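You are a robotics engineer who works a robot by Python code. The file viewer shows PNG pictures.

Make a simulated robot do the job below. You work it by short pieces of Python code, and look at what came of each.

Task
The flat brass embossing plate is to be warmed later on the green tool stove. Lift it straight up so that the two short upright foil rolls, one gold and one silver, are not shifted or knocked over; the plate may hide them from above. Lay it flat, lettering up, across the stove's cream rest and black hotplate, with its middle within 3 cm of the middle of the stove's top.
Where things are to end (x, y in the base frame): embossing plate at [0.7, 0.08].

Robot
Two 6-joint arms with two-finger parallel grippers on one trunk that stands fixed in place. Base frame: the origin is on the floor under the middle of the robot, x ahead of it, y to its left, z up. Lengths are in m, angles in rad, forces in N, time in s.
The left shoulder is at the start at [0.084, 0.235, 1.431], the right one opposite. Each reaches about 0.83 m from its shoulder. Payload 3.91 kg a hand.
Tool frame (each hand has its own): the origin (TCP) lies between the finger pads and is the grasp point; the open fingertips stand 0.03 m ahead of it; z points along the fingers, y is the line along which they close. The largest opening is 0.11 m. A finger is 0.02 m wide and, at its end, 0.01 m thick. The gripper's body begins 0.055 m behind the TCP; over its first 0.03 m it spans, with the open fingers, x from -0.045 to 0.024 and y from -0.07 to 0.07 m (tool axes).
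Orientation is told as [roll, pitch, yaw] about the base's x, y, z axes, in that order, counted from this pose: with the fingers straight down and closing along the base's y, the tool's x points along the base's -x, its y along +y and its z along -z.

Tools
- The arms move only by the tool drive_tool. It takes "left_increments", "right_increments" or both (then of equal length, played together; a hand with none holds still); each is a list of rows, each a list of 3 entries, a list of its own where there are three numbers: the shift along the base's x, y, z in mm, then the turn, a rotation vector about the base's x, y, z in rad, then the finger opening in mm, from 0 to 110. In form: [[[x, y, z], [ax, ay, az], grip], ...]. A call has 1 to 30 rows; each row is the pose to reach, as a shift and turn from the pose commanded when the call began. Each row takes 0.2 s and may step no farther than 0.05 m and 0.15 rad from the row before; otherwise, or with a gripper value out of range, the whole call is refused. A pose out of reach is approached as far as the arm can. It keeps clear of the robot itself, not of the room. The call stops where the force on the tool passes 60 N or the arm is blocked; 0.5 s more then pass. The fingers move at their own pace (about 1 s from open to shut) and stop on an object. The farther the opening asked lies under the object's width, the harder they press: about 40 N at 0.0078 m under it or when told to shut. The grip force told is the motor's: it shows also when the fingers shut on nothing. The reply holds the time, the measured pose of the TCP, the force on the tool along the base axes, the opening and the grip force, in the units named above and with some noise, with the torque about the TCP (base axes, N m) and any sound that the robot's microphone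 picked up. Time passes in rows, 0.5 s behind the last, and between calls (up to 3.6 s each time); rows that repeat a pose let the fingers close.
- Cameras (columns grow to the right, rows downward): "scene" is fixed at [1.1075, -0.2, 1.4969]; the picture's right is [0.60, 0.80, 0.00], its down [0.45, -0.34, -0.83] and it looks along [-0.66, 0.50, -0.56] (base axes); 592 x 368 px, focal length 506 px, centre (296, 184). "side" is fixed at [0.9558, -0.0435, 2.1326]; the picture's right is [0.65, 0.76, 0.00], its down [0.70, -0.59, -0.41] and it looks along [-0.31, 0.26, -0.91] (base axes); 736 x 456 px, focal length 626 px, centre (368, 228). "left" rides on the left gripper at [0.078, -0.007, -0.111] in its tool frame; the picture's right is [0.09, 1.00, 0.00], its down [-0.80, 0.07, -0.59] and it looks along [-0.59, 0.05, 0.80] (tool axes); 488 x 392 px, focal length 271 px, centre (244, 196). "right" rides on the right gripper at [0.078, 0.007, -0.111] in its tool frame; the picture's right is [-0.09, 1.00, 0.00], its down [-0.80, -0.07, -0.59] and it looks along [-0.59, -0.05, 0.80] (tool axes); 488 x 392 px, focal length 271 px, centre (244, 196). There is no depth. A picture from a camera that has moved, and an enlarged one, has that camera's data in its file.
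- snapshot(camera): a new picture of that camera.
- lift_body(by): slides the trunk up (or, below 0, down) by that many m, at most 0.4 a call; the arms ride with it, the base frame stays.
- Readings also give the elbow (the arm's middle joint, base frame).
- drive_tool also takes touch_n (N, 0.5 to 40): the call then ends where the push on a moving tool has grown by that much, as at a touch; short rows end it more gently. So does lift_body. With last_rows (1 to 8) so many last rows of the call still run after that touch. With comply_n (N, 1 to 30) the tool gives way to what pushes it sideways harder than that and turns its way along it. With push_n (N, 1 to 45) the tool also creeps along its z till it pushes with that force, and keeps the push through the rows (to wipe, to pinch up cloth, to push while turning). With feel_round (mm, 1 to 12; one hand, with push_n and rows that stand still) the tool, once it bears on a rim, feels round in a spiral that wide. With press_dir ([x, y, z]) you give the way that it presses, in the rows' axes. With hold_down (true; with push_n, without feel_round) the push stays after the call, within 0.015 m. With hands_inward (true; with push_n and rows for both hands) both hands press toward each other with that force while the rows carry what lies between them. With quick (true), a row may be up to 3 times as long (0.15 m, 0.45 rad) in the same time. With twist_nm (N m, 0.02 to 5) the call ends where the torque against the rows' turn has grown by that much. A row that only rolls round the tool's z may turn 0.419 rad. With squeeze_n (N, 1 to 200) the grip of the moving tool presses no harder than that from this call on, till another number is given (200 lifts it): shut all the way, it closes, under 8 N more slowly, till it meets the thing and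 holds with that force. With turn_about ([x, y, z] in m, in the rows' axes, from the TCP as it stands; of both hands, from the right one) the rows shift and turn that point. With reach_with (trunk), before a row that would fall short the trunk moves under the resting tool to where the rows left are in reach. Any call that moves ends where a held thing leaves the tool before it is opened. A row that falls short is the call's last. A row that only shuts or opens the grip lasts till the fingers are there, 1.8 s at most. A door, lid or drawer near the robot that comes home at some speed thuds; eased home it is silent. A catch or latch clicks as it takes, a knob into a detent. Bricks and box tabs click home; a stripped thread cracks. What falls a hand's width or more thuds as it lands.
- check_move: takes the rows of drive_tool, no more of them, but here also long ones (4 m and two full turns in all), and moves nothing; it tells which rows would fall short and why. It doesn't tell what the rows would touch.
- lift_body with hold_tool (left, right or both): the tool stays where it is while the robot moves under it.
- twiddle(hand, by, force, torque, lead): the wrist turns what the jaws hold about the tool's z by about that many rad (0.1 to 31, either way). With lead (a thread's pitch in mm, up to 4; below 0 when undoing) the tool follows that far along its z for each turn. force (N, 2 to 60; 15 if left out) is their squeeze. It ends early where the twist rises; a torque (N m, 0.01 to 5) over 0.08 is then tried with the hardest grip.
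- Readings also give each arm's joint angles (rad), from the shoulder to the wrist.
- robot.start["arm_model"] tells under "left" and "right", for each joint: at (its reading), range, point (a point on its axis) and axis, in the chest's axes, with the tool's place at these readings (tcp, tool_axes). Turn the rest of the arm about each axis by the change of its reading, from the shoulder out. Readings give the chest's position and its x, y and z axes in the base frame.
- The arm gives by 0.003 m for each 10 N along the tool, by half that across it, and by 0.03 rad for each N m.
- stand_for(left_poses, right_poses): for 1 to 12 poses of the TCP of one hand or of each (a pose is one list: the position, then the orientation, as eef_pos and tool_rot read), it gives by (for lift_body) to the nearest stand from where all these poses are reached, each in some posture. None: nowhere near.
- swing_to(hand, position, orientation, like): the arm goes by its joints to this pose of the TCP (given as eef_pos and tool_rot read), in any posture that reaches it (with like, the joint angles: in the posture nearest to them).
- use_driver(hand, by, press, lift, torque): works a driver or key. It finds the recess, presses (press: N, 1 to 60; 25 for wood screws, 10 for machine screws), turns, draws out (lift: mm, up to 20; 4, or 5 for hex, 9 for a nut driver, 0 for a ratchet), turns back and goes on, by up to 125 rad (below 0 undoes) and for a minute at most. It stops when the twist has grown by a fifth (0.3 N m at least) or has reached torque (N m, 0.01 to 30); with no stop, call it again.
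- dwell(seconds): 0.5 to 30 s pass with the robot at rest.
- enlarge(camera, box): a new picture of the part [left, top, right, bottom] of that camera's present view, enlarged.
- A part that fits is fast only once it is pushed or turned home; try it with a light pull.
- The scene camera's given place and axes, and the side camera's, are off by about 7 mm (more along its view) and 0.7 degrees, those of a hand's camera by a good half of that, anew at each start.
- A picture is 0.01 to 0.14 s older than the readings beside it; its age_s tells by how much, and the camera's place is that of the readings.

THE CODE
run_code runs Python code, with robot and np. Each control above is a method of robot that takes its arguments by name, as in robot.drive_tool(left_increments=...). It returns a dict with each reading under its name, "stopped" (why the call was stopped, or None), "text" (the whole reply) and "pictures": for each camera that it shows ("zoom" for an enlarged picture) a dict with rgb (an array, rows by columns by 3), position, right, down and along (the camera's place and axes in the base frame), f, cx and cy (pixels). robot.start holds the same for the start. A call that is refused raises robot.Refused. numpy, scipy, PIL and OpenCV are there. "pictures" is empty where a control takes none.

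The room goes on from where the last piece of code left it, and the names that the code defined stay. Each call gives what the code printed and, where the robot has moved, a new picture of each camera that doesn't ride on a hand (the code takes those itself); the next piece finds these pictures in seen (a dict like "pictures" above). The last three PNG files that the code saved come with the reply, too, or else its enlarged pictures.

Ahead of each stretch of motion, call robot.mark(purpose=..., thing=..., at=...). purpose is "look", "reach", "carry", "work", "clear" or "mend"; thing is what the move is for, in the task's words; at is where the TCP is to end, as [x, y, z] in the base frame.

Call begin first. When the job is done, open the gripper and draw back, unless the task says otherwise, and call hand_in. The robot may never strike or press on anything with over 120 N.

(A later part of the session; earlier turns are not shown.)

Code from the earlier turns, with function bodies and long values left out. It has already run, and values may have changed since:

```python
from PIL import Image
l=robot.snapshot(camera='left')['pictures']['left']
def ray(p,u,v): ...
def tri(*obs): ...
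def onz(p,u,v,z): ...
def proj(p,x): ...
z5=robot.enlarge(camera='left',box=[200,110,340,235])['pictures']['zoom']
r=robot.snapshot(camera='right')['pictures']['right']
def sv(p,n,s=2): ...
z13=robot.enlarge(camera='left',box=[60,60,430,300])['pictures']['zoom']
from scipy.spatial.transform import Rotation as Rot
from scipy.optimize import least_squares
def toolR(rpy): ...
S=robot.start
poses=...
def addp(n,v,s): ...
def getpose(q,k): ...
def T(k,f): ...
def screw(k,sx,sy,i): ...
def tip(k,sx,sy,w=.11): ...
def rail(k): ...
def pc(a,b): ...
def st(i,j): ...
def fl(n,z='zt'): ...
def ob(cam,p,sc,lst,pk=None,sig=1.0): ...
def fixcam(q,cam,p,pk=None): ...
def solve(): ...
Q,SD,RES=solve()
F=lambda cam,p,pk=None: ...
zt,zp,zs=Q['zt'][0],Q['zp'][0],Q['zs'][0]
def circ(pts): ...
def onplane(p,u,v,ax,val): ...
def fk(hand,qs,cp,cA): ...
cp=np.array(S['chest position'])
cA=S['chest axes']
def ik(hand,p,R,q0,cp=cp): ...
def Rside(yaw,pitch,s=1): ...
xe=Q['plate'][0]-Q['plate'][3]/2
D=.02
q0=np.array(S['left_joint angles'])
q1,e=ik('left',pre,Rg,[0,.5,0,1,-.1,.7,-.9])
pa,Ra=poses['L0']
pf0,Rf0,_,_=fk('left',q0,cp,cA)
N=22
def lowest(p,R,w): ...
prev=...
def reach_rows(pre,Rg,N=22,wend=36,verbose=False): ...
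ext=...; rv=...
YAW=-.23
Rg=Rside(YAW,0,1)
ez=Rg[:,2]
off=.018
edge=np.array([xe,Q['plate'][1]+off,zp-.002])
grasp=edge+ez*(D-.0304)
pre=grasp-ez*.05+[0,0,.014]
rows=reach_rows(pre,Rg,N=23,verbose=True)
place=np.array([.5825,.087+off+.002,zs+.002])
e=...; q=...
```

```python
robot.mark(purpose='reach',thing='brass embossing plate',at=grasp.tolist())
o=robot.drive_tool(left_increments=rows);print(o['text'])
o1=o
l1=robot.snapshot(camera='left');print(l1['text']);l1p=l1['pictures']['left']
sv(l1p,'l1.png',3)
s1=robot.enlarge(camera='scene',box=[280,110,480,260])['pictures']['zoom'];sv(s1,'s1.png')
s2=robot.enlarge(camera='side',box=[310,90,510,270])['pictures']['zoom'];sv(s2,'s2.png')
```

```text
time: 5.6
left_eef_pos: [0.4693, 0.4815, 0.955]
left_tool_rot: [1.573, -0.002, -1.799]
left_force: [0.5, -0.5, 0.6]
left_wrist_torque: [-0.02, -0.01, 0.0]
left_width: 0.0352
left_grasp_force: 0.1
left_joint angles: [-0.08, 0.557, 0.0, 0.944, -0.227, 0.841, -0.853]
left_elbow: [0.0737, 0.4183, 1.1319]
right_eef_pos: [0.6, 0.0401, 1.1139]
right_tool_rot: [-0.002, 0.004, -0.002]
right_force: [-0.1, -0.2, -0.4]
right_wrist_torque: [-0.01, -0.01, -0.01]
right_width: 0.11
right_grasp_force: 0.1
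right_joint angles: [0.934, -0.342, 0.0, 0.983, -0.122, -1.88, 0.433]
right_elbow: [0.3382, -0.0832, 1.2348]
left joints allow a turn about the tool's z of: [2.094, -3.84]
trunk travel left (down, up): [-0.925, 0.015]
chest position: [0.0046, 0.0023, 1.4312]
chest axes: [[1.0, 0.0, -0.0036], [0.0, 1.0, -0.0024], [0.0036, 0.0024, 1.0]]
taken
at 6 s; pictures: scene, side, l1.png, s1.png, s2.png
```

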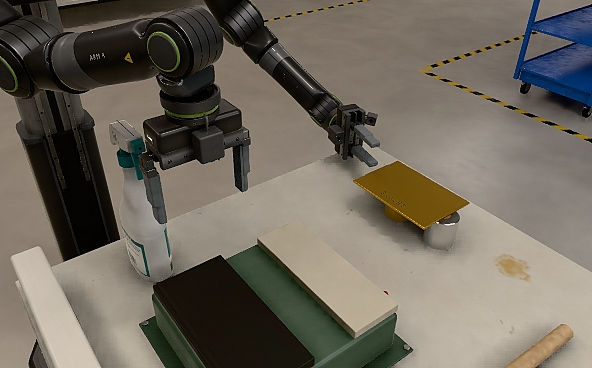

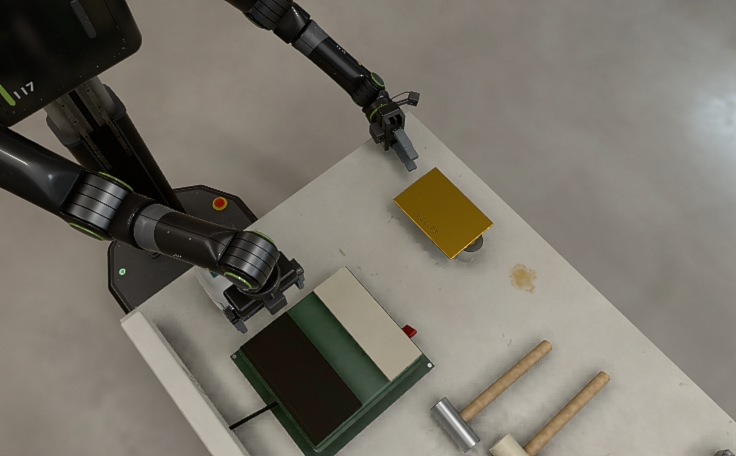

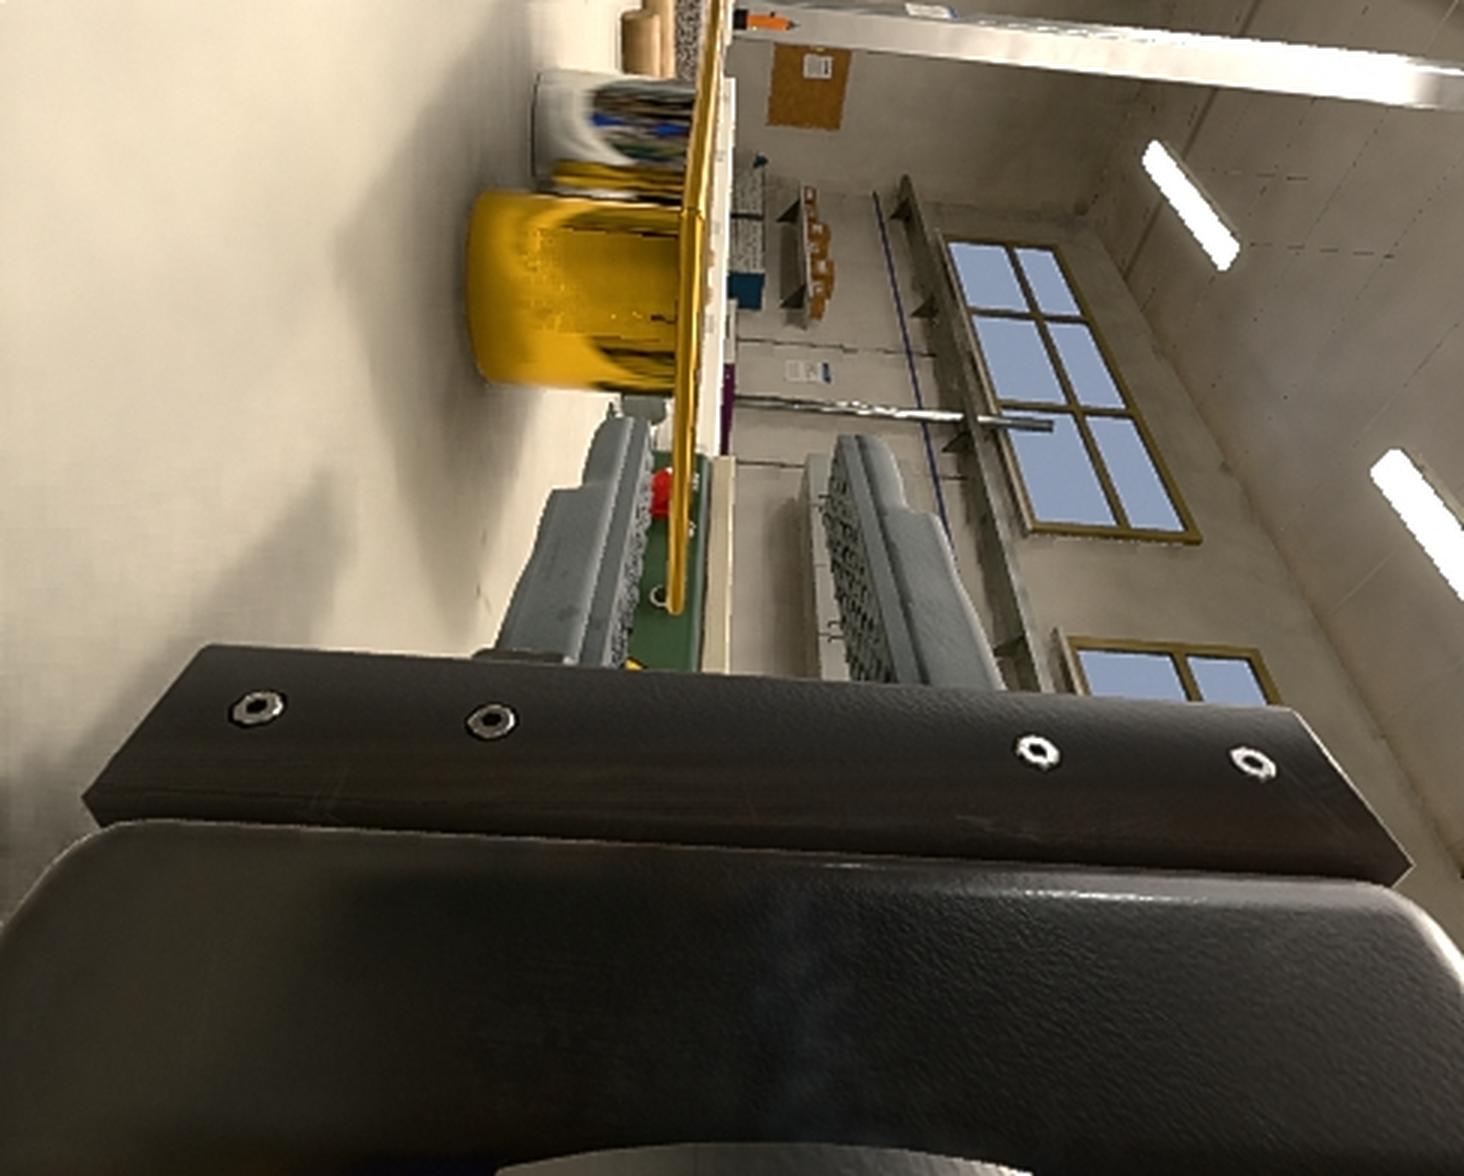

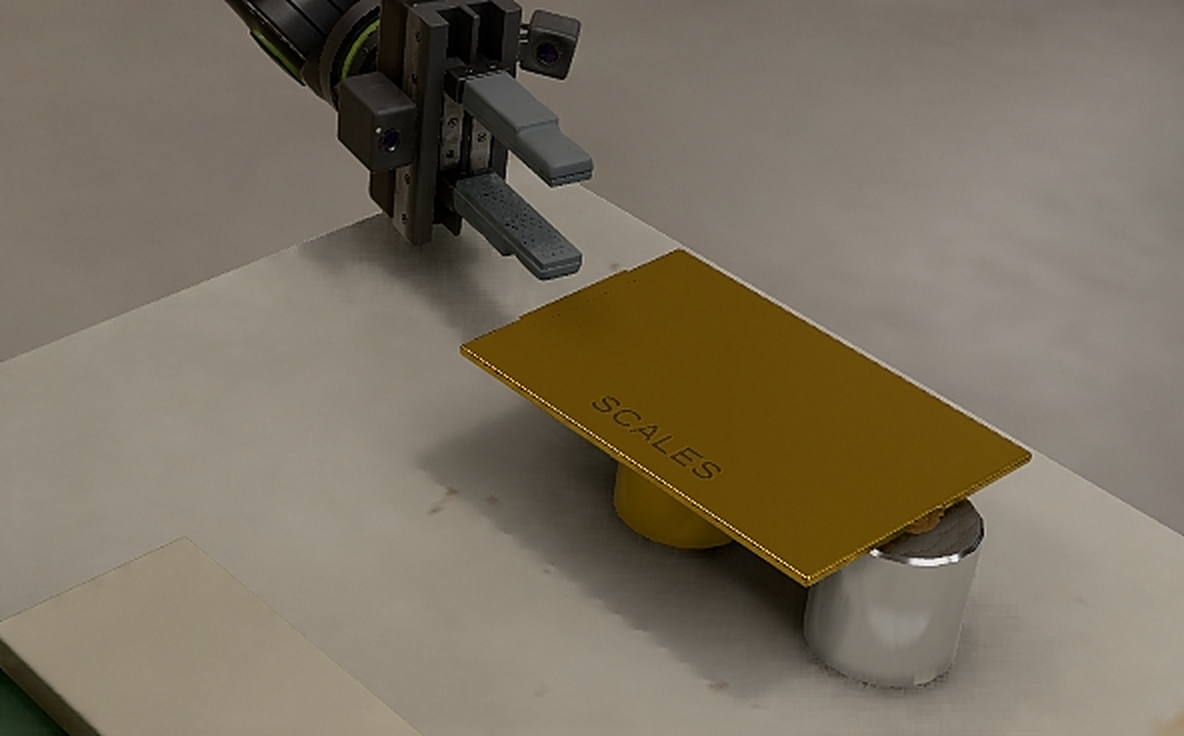

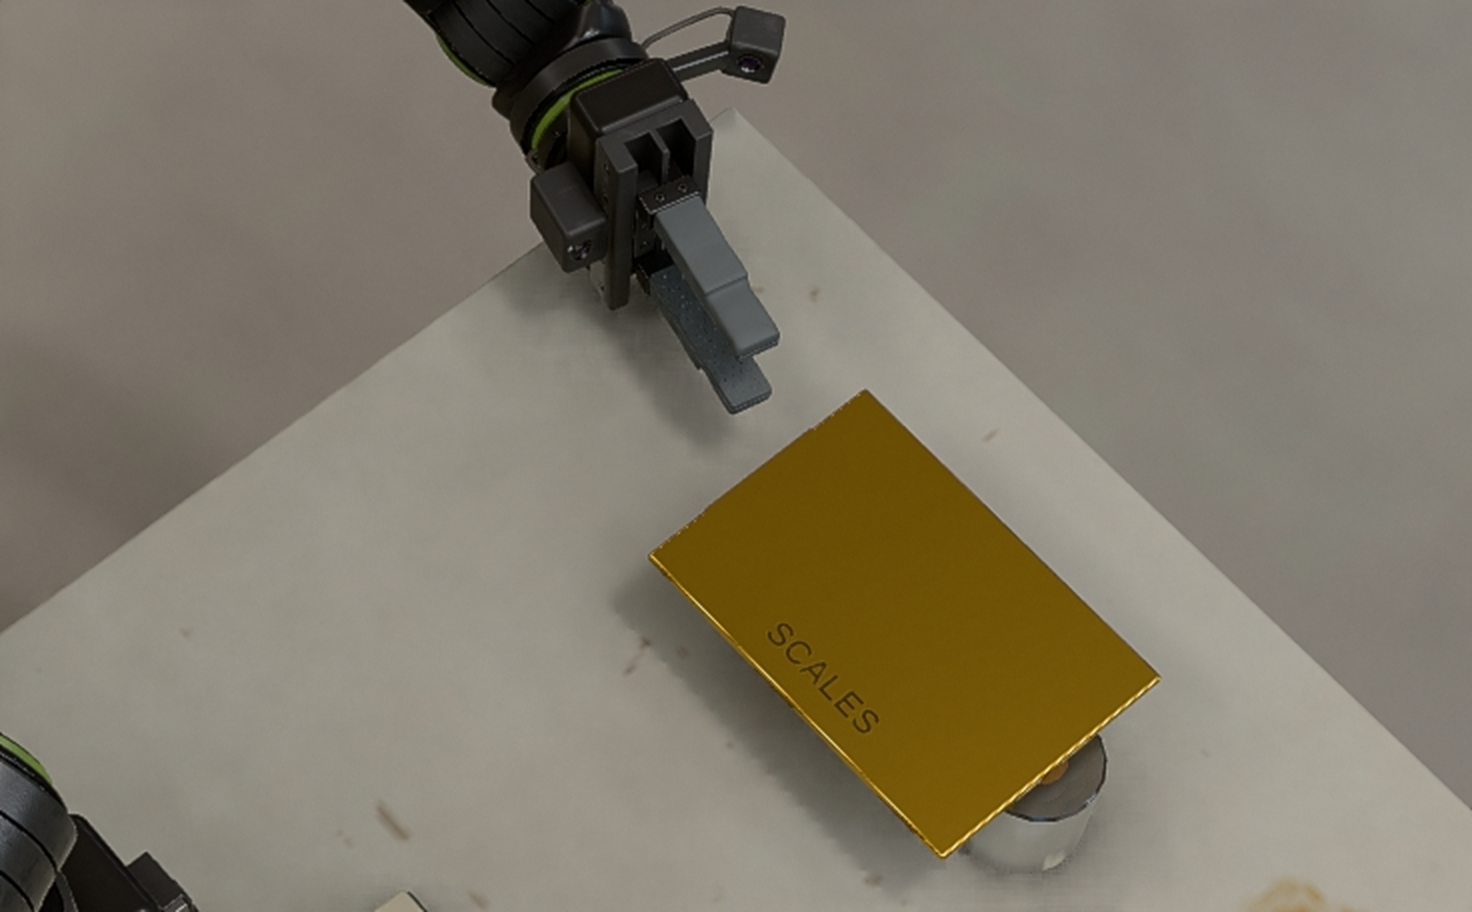

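```python
from PIL import ImageDraw
def addpose(k,o,hand='left'):
    poses[k]=(np.array(o[hand+'_eef_pos']),toolR(o[hand+'_tool_rot']));addp('pt_'+k,[0,0,0],.0007);addp('pr_'+k,[0,0,0],.003);Q['pt_'+k]=np.zeros(3);Q['pr_'+k]=np.zeros(3)
addpose('L1',o1);print(poses['L1'])
la=robot.enlarge(camera='left',box=[145,15,275,119])['pictures']['zoom']
lb=robot.enlarge(camera='left',box=[175,125,320,235])['pictures']['zoom']
sc=robot.enlarge(camera='scene',box=[315,112,413,173])['pictures']['zoom']
def svo(p,n,cam,pk,pts,s=3):
    im=Image.fromarray(p['rgb']);im=im.resize((im.width*s,im.height*s),Image.LANCZOS);d=ImageDraw.Draw(im);f=F(cam,p,pk)
    for x in pts:
        u,v=proj(f,x)*s
        if 0<u<im.width and 0<v<im.height: d.ellipse([u-3,v-3,u+3,v+3],outline=(255,0,255));print(n,np.round(x,4),round(u),round(v))
    im.save(n)
pts=[pc(a,b)(Q)-[0,0,dz] for a in(-1,1) for b in(-1,1) for dz in (0,.004)]+[tip('L1',a,b,.0352)(Q) for a in(-1,1) for b in(-1,1)]+[st(1,3)(Q),st(1,3)(Q)-[0,0,.014]]+[screw('L1',-1,a,i)(Q) for a in(-1,1) for i in (1,2)]
svo(la,'la.png','left','L1',pts);svo(lb,'lb.png','left','L1',pts);svo(sc,'sc.png','scene',None,pts,2)
```

```text
(array([0.4693, 0.4815, 0.955 ]), array([[ 0.2262, -0.0017,  0.9741],
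       [ 0.9741,  0.0024, -0.2262],
       [-0.002 ,  1.    ,  0.0022]]))
la.png [0.5285 0.5119 0.9433] 1038 657
la.png [0.5285 0.5119 0.9393] 960 650
la.png [0.7074 0.388  0.9433] 1031 986
la.png [0.7074 0.388  0.9393] 997 983
lb.png [0.5286 0.3879 0.9433] 544 852
lb.png [0.5286 0.3879 0.9393] 500 849
lb.png [0.4968 0.4654 0.9364] 453 477
lb.png [0.4967 0.4655 0.9737] 1047 521
lb.png [0.5011 0.4838 0.9364] 462 197
lb.png [0.501  0.4839 0.9737] 1098 247
lb.png [0.8155 0.2087 0.9683] 709 315
lb.png [0.8155 0.2087 0.9543] 643 310
sc.png [0.5285 0.5119 0.9433] 1002 584
sc.png [0.5285 0.5119 0.9393] 1000 604
sc.png [0.4968 0.4654 0.9364] 670 624
sc.png [0.4967 0.4655 0.9737] 691 434
sc.png [0.5011 0.4838 0.9364] 766 601
sc.png [0.501  0.4839 0.9737] 788 412
sc.png [0.402  0.4732 0.909 ] 329 515
sc.png [0.402  0.4733 0.9297] 336 417
sc.png [0.4019 0.4734 1.0008] 361 65
sc.png [0.4019 0.4734 0.9801] 353 170
at 6 s; pictures: la.png, lb.png, sc.png
```

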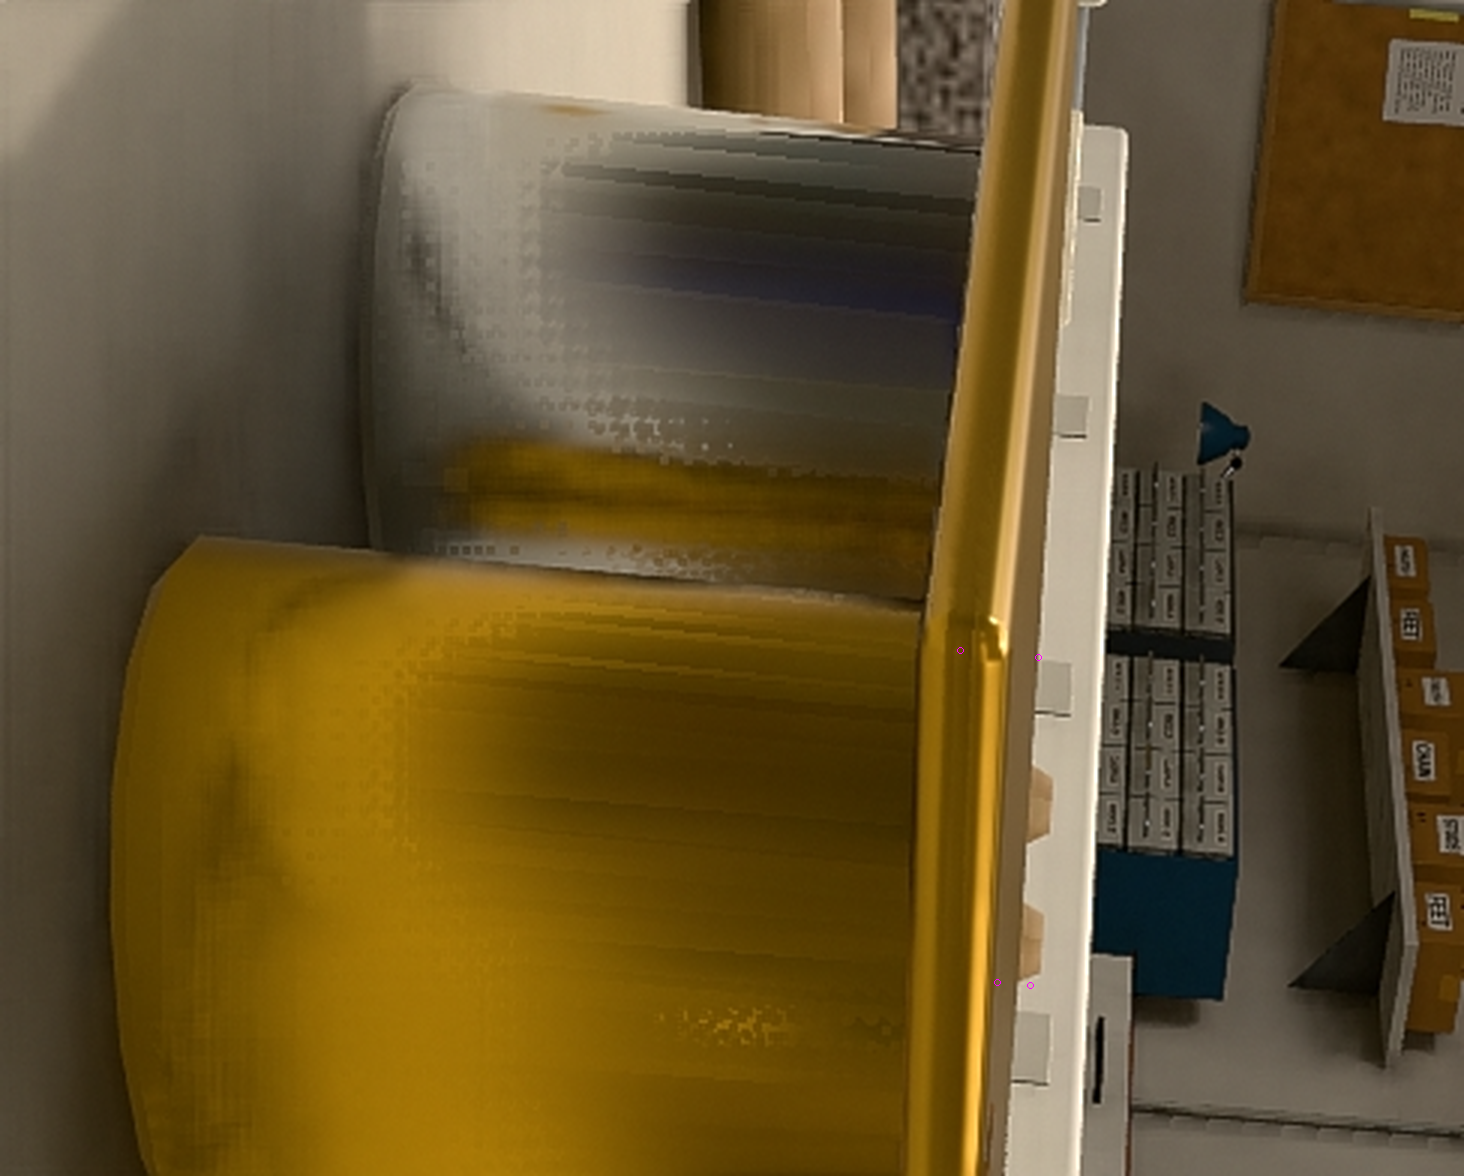

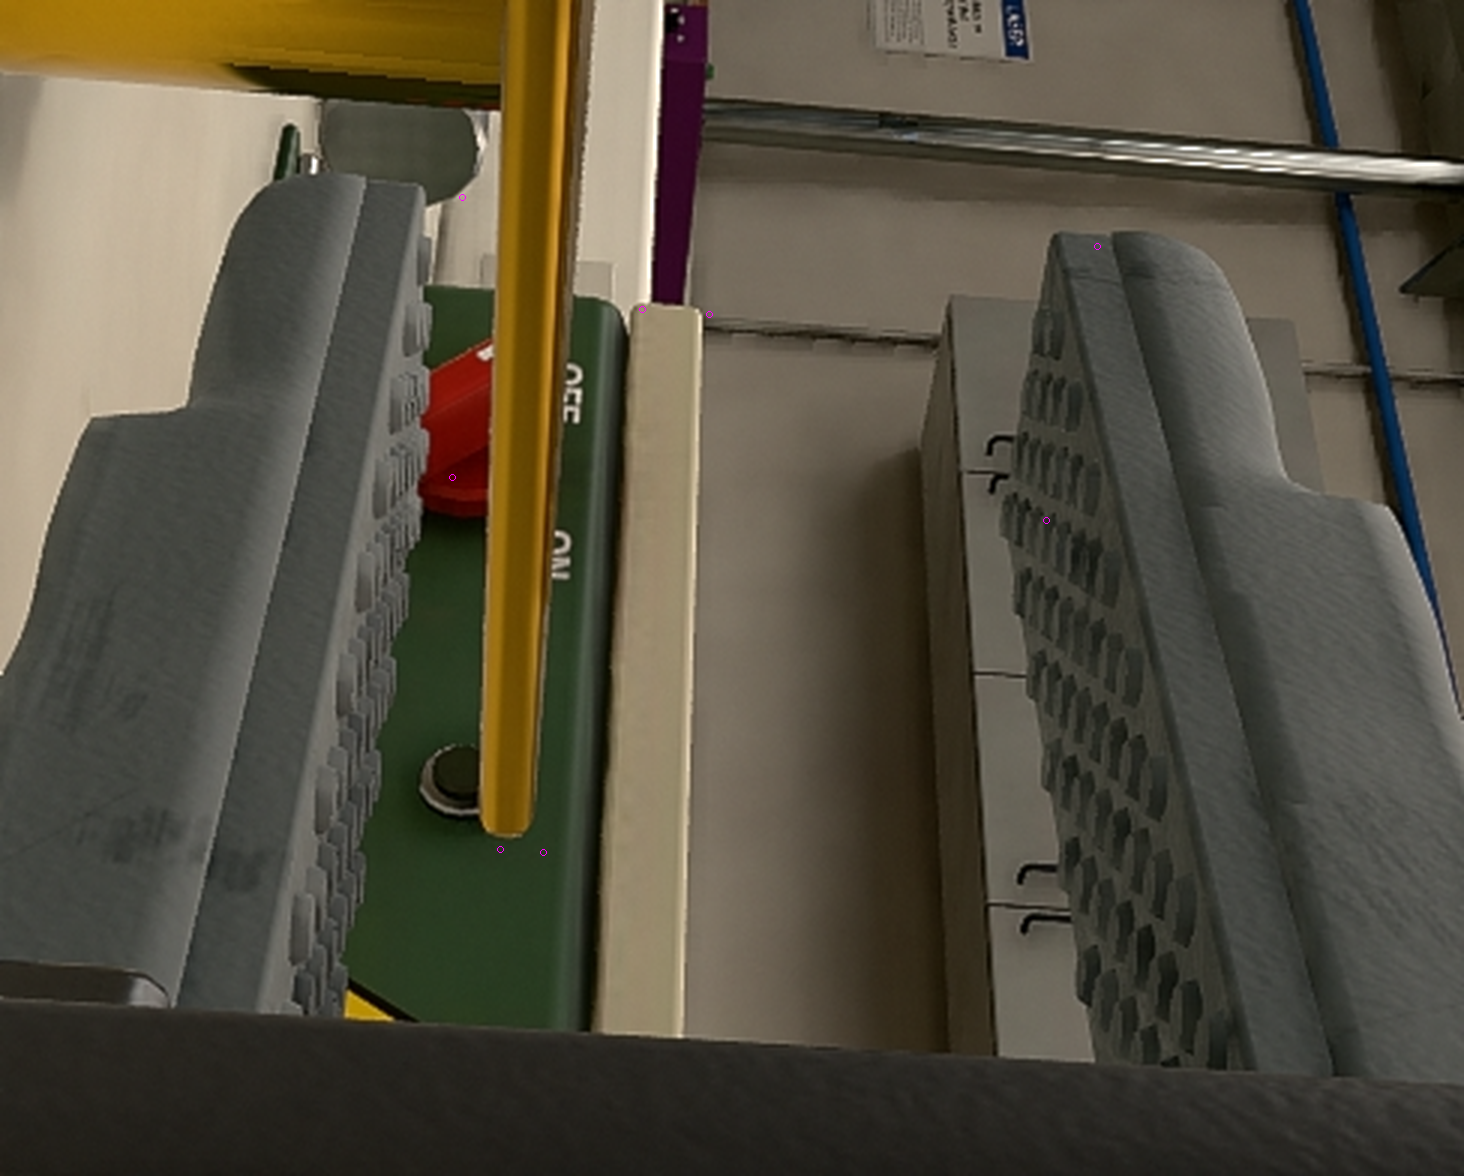

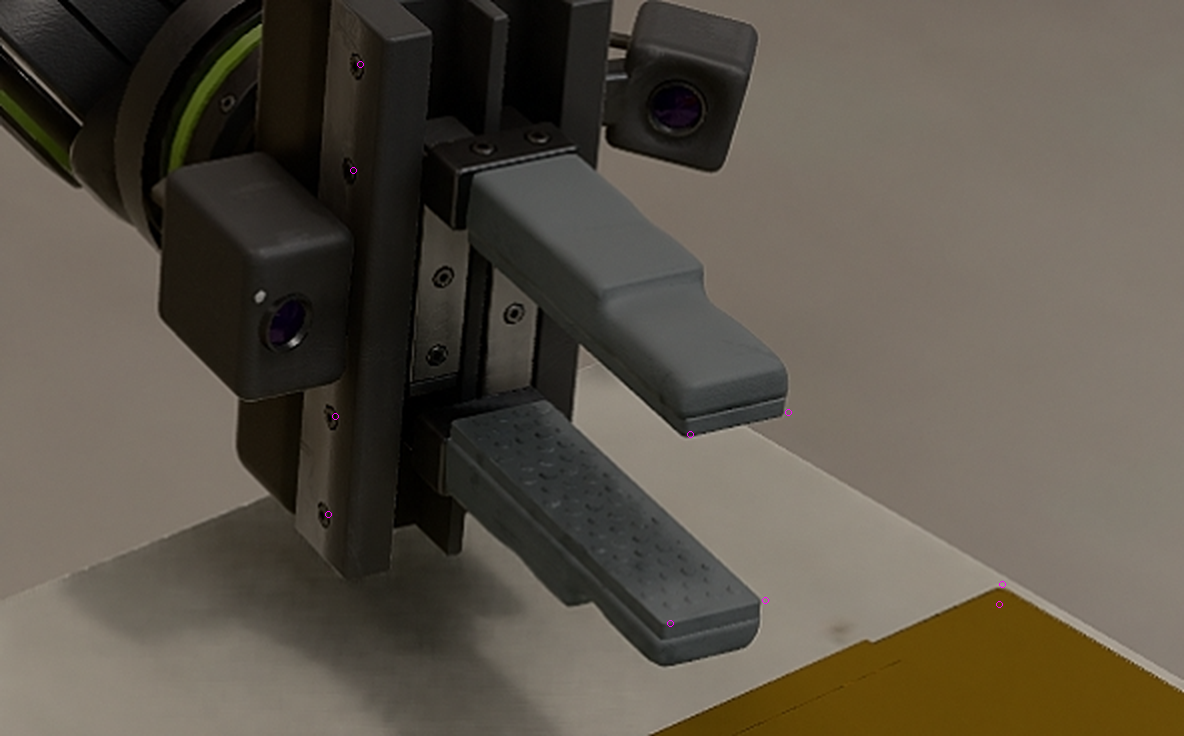

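```python
def camtool(p,k):
    t,R=poses[k];return R.T@(p['position']-t),R.T@p['right'],R.T@p['along']
for n,p,k in [('l',l,'L0'),('z5',z5,'L0'),('z13',z13,'L0'),('l1',l1p,'L1'),('la',la,'L1'),('lb',lb,'L1'),('r',r,'R0')]: print(n,*camtool(p,k),p['f'],p['cx'],p['cy'])
print(l1.keys())
```

```text
l [ 0.0785 -0.005  -0.1111] [ 0.0895  0.9959 -0.0008] [-0.5922  0.054   0.804 ] 270.7 244.0 196.0
z5 [ 0.0785 -0.005  -0.1111] [ 0.0895  0.9959 -0.0008] [-0.5922  0.054   0.804 ] 848.9 162.5 269.7
z13 [ 0.0785 -0.005  -0.1111] [ 0.0895  0.9959 -0.0008] [-0.5922  0.054   0.804 ] 357.0 242.7 217.1
l1 [ 0.0793 -0.0072 -0.1117] [0.0901 0.996  0.0026] [-0.5924  0.0515  0.8041] 270.7 244.0 196.0
la [ 0.0793 -0.0072 -0.1117] [0.0901 0.996  0.0026] [-0.5924  0.0515  0.8041] 1016.2 371.6 680.2
lb [ 0.0793 -0.0072 -0.1117] [0.0901 0.996  0.0026] [-0.5924  0.0515  0.8041] 911.1 232.2 249.8
r [ 0.079   0.0062 -0.1118] [-0.0886  0.9961 -0.0021] [-0.5941 -0.0512  0.8028] 270.7 244.0 196.0
dict_keys(['stopped', 'text', 'taken', 'pictures'])
at 6 s; pictures: none, as the robot has not moved
```

```python
def orth(rt,al):
    al=np.array(al)/np.linalg.norm(al);rt=np.array(rt)-al*(al@rt);rt/=np.linalg.norm(rt);return np.array([rt,np.cross(al,rt),al]).T
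NOM={'left':(np.array([.078,-.007,-.111]),orth([.0895,.996,0],[-.593,.053,.8035])),'right':(np.array([.078,.007,-.111]),orth([-.0895,.996,0],[-.593,-.053,.8035]))}
def fixcam(q,cam,p,pk=None):
    if pk:
        t,R=getpose(q,pk);pos=t+R@NOM[cam][0];A=R@NOM[cam][1]
    else: pos=p['position'];A=np.array([p['right'],p['down'],p['along']]).T
    pos=pos+A@q['t_'+cam];A=A@Rot.from_rotvec(q['r_'+cam]).as_matrix()
    o=dict(p);o.update(position=pos,right=A[:,0],down=A[:,1],along=A[:,2]);return o
addp('pt_R0',[0,0,0],.002);addp('th',.0045,.002);addp('ch',.014,.005)
lo=lambda f,n:(lambda q:f(q)-[0,0,q[n][0]])
w=.0352
ob('left',la,3,[(pc(-1,1),1012,638),(lo(pc(-1,1),'th'),920,630)],pk='L1',sig=2)
ob('left',lb,3,[(pc(-1,-1),533,841),(lo(pc(-1,-1),'th'),480,837),(tip('L1',1,-1,w),422,185),(tip('L1',1,1,w),1054,233),(tip('L1',-1,1,w),1005,510,4),(st(1,3),703,306),(lo(st(1,3),'ch'),631,301)],pk='L1',sig=1.2)
ob('left',l1p,3,[(screw('L1',1,-1,1),258,707),(screw('L1',1,-1,2),492,720),(screw('L1',1,1,2),1038,752),(screw('L1',1,1,1),1253,763)],pk='L1')
ob('scene',sc,2,[(screw('L1',-1,-1,1),325,515),(screw('L1',-1,-1,2),332,417),(screw('L1',-1,1,1),358,66),(screw('L1',-1,1,2),350,170),(tip('L1',-1,-1,w),665,626),(tip('L1',1,-1,w),761,603),(tip('L1',-1,1,w),688,436),(tip('L1',1,1,w),784,414)])
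Q,SD,RES=solve()
for k in ['zt','zp','zs','th','ch','plate','stove','rail','fz','fy','t_left','r_left','pt_L0','pt_L1','pr_L1','pt_R0']: print(k,Q[k],SD[k])
print(np.sqrt((RES**2).mean()),abs(RES).max())
zt,zp,zs=Q['zt'][0],Q['zp'][0],Q['zs'][0]
fb=F('left',lb,'L1');t,R=getpose(Q,'L1')
def ontool(f,u,v,k,xv=.0094):
    t,R=getpose(Q,k);o,d=ray(f,u,v);o=R.T@(o-t);d=R.T@d;return o+d*(xv-o[0])/d[0]
for n,(u,v) in dict(tip_out=(232,235),step_in=(188,405),step_out=(90,418),thick=(15,650),u_step_in=(1285,482),u_step_out=(1390,508)).items(): print(n,ontool(fb,u/3,v/3,'L1',.008))
```

```text
zt [0.8804] [0.0012]
zp [0.9446] [0.0007]
zs [0.9695] [0.001]
th [0.0047] [0.0003]
ch [0.015] [0.001]
plate [0.618  0.4495 0.0002 0.1786 0.1239] [0.0008 0.0007 0.0029 0.0007 0.0005]
stove [ 0.5857  0.8147 -0.0437  0.0642  0.1298  0.2088 -0.0024] [0.001  0.0014 0.0016 0.0013 0.0012 0.001  0.0026]
rail [ 0.0228  0.0547 -0.0556] [0.0005 0.0004 0.001 ]
fz [0.0297] [0.0008]
fy [0.0009] [0.0001]
t_left [-0.0007  0.003  -0.0044] [0.0002 0.0006 0.0009]
r_left [ 0.0005 -0.0068  0.0064] [0.0018 0.0016 0.0016]
pt_L0 [ 0.0003  0.     -0.0001] [0.0006 0.0005 0.0006]
pt_L1 [-0.0002 -0.0001  0.    ] [0.0006 0.0006 0.0006]
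pr_L1 [ 0.0004  0.0017 -0.0014] [0.0021 0.0022 0.0023]
pt_R0 [-0.0008 -0.0001  0.0006] [0.001  0.0012 0.001 ]
0.3540060764681671 1.593440071534322
tip_out [ 0.008  -0.0286  0.0245]
step_in [ 0.008  -0.0281  0.0052]
step_out [ 0.008  -0.0327  0.0032]
thick [ 0.008  -0.0323 -0.0172]
u_step_in [0.008  0.0281 0.0053]
u_step_out [0.008  0.0332 0.0034]
at 6 s; pictures: none, as the robot has not moved
```

```python
D=.0175
xe=Q['plate'][0]-Q['plate'][3]/2
edge=np.array([xe,Q['plate'][1]+.019,.9428]);grasp=edge+ez*(D-.030)
cmd=pre.copy();dv=grasp-cmd;print(grasp,dv)
rows=[]
for i in range(1,8):
    s=i/7;a=s*s*(3-2*s);b=min(1,a/.65);b=1-(1-b)**1.5
    rows.append([[dv[0]*a*1000,dv[1]*a*1000,dv[2]*b*1000],[0,0,0],36 if i<3 else 18])
robot.mark(purpose='reach',thing='brass embossing plate',at=grasp.tolist())
o2=robot.drive_tool(left_increments=rows);cmd=grasp.copy()
def show(o): print({k:o[k] for k in o if k.startswith('left_') and 'elbow' not in k},o['stopped'],[x for x in o['text'].split('\n') if 'sound' in x or 'mean' in x])
show(o2);addpose('L2',o2)
lc=robot.enlarge(camera='left',box=[165,90,325,220])['pictures']['zoom']
pts=[pc(-1,b)(Q)-[0,0,dz] for b in(-1,.14,.47,1) for dz in (0,.0047)]+[tip('L2',a,b,o2['left_width'])(Q) for a in(-1,1) for b in(-1,1)]
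svo(lc,'lc.png','left','L2',pts)
s3=robot.enlarge(camera='scene',box=[310,115,480,255])['pictures']['zoom'];sv(s3,'s3.png')
```

```text
[0.5165 0.4714 0.9428] [ 0.0467 -0.0103 -0.0125]
{'left_eef_pos': [0.5162, 0.4715, 0.9447], 'left_tool_rot': [1.573, -0.004, -1.799], 'left_force': [0.1, 0.2, 0.0], 'left_wrist_torque': [0.02, -0.02, 0.0], 'left_width': 0.0179, 'left_grasp_force': 0.1, 'left_joint angles': [0.075, 0.513, 0.0, 0.759, -0.283, 0.878, -0.857]} None []
lc.png [0.5287 0.4582 0.9446] 733 850
lc.png [0.5287 0.4582 0.9399] 661 845
lc.png [0.5287 0.4786 0.9446] 763 613
lc.png [0.5287 0.4786 0.9399] 683 607
lc.png [0.5287 0.5114 0.9446] 828 100
lc.png [0.5287 0.5114 0.9399] 731 91
lc.png [0.543  0.4556 0.9349] 594 715
lc.png [0.5429 0.4556 0.9547] 879 735
lc.png [0.5472 0.4739 0.9348] 608 463
lc.png [0.5472 0.474  0.9546] 913 486
at 8 s; pictures: scene, side, lc.png, s3.png
```

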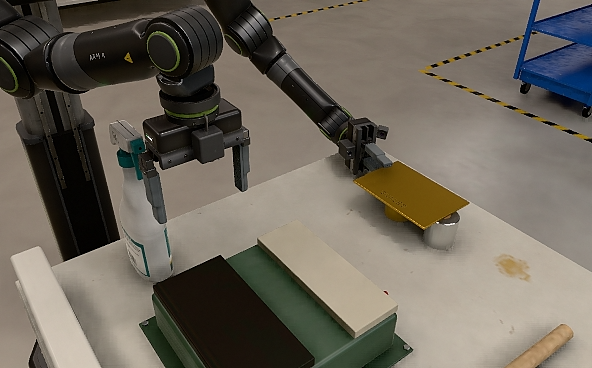

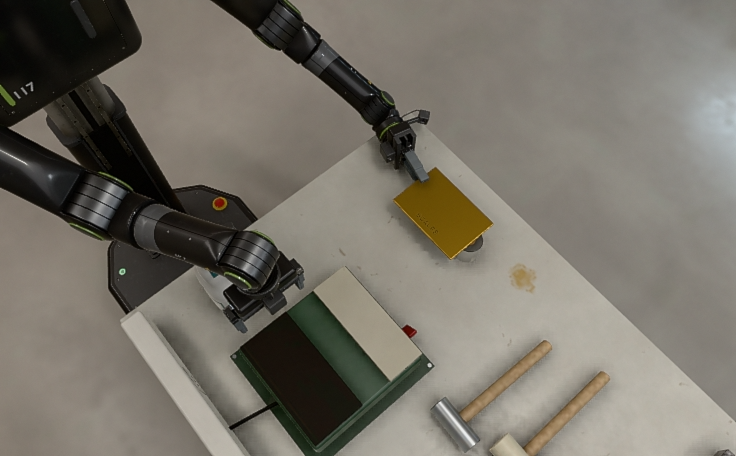

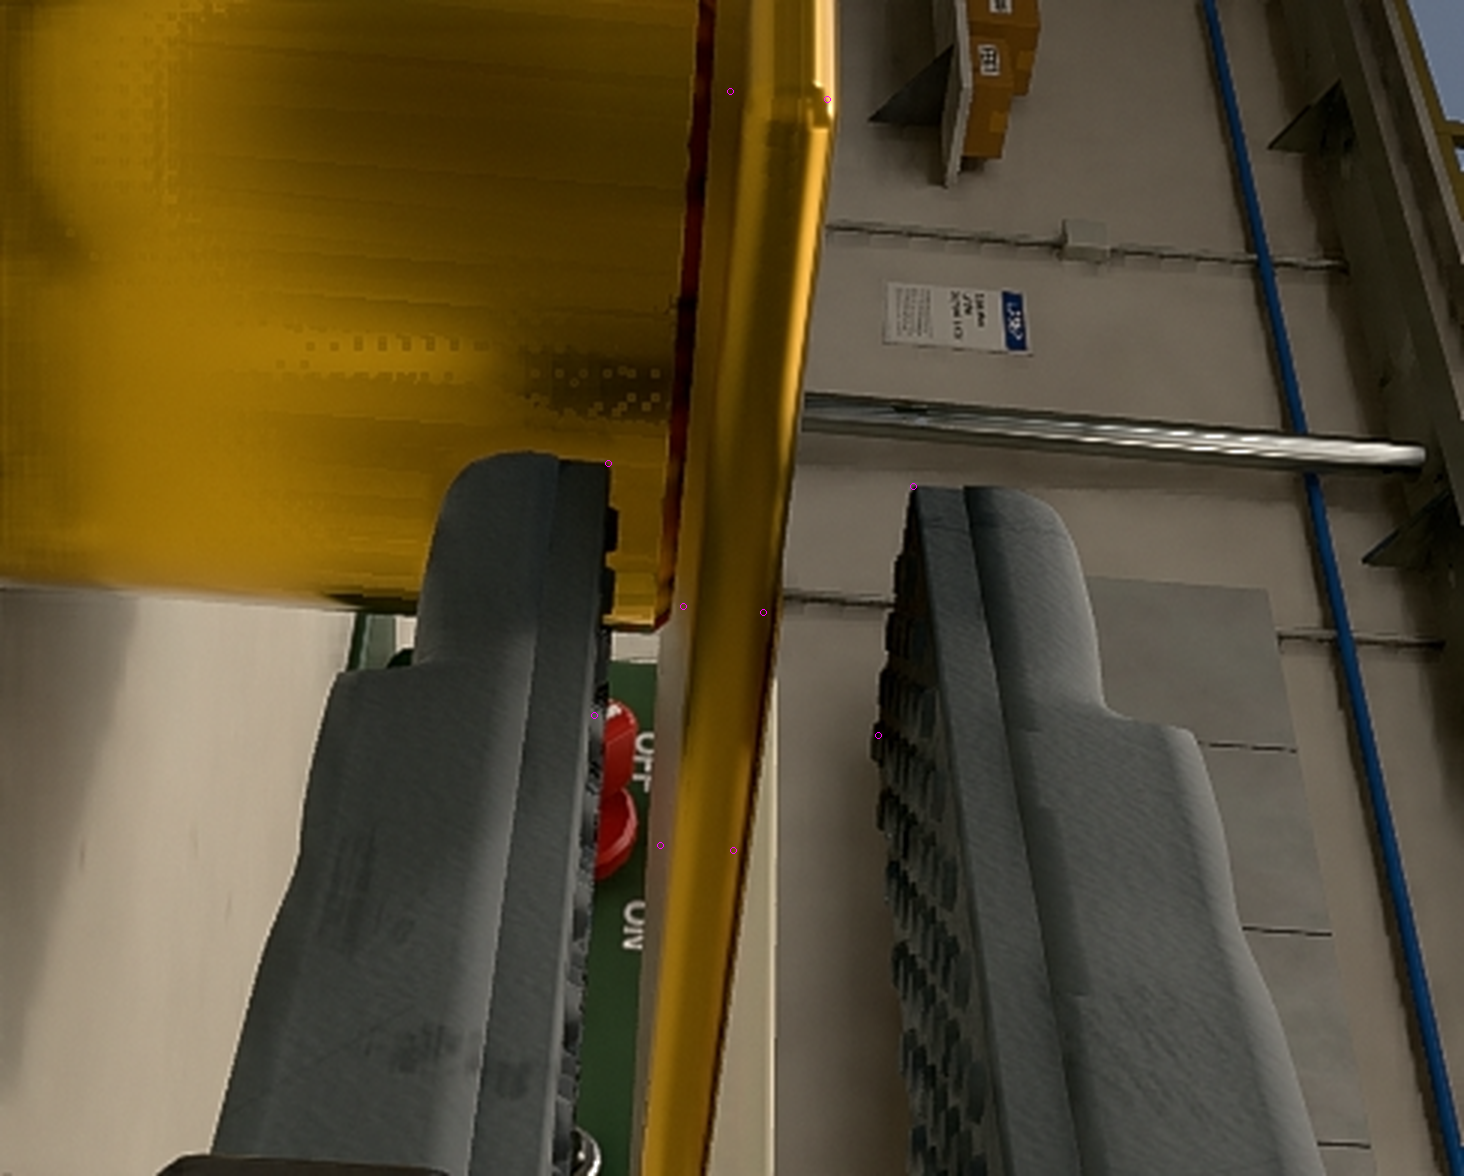

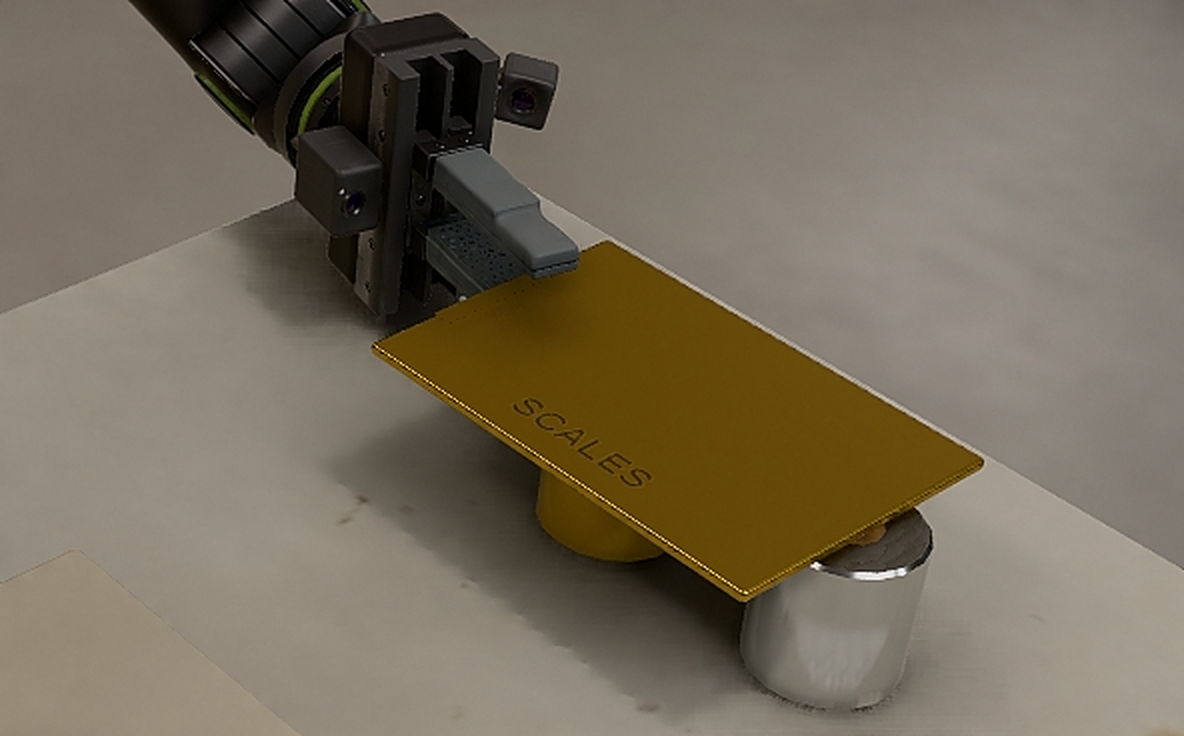

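```python
o3=robot.drive_tool(left_increments=[[[0,0,-.7],[0,0,0],9],[[0,0,-.7],[0,0,0],0]]);show(o3);cmd=cmd+[0,0,-.0007]
if o3['stopped'] is None and o3['left_grasp_force']>20 and o3['left_width']>.0008:
    robot.mark(purpose='carry',thing='brass embossing plate',at=[.578,.109,.972])
    o4=robot.drive_tool(left_increments=[[[0,0,z],[0,0,0],0] for z in (1.5,4,8,12,15)]);show(o4);cmd=cmd+[0,0,.015]
    addpose('L4',o4)
    ld=robot.enlarge(camera='left',box=[110,0,390,225])['pictures']['zoom']
    pts=[pc(a,b)(Q)-[0,0,dz]+[0,0,o4['left_eef_pos'][2]-.9423] for a in(-1,0,1) for b in(-1,1) for dz in (0,.0047)]
    svo(ld,'ld.png','left','L4',pts)
    s4=robot.enlarge(camera='scene',box=[310,115,480,255])['pictures']['zoom'];svo(s4,'s4.png','scene',None,pts,2)
```

```text
{'left_eef_pos': [0.5157, 0.4706, 0.9423], 'left_tool_rot': [1.57, -0.002, -1.796], 'left_force': [0.4, 0.7, -1.6], 'left_wrist_torque': [0.11, 0.02, 0.14], 'left_width': 0.0045, 'left_grasp_force': 40.5, 'left_joint angles': [0.07, 0.51, 0.0, 0.768, -0.279, 0.869, -0.867]} None []
{'left_eef_pos': [0.5149, 0.4717, 0.9569], 'left_tool_rot': [1.542, -0.003, -1.799], 'left_force': [0.6, 0.1, -8.8], 'left_wrist_torque': [0.17, 0.92, -0.01], 'left_width': 0.0046, 'left_grasp_force': 39.6, 'left_joint angles': [0.017, 0.534, 0.0, 0.908, -0.311, 0.768, -0.803]} None []
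ld.png [0.5287 0.5114 0.9592] 790 525
ld.png [0.5287 0.5114 0.9545] 735 520
ld.png [0.618  0.3876 0.9592] 715 869
ld.png [0.618  0.3876 0.9545] 690 867
ld.png [0.618  0.5115 0.9592] 795 147
ld.png [0.618  0.5115 0.9545] 758 143
ld.png [0.7073 0.3876 0.9592] 731 605
ld.png [0.7073 0.3876 0.9545] 711 603
s4.png [0.5287 0.3876 0.9592] 374 310
s4.png [0.5287 0.3876 0.9545] 374 321
s4.png [0.5287 0.5114 0.9592] 612 206
s4.png [0.5287 0.5114 0.9545] 611 217
s4.png [0.618  0.3876 0.9592] 551 426
s4.png [0.618  0.3876 0.9545] 549 437
s4.png [0.618  0.5115 0.9592] 792 309
s4.png [0.618  0.5115 0.9545] 790 319
s4.png [0.7073 0.3876 0.9592] 752 559
s4.png [0.7073 0.3876 0.9545] 749 570
s4.png [0.7073 0.5115 0.9592] 994 424
s4.png [0.7073 0.5115 0.9545] 992 436
at 11 s; pictures: scene, side, ld.png, s4.png
```

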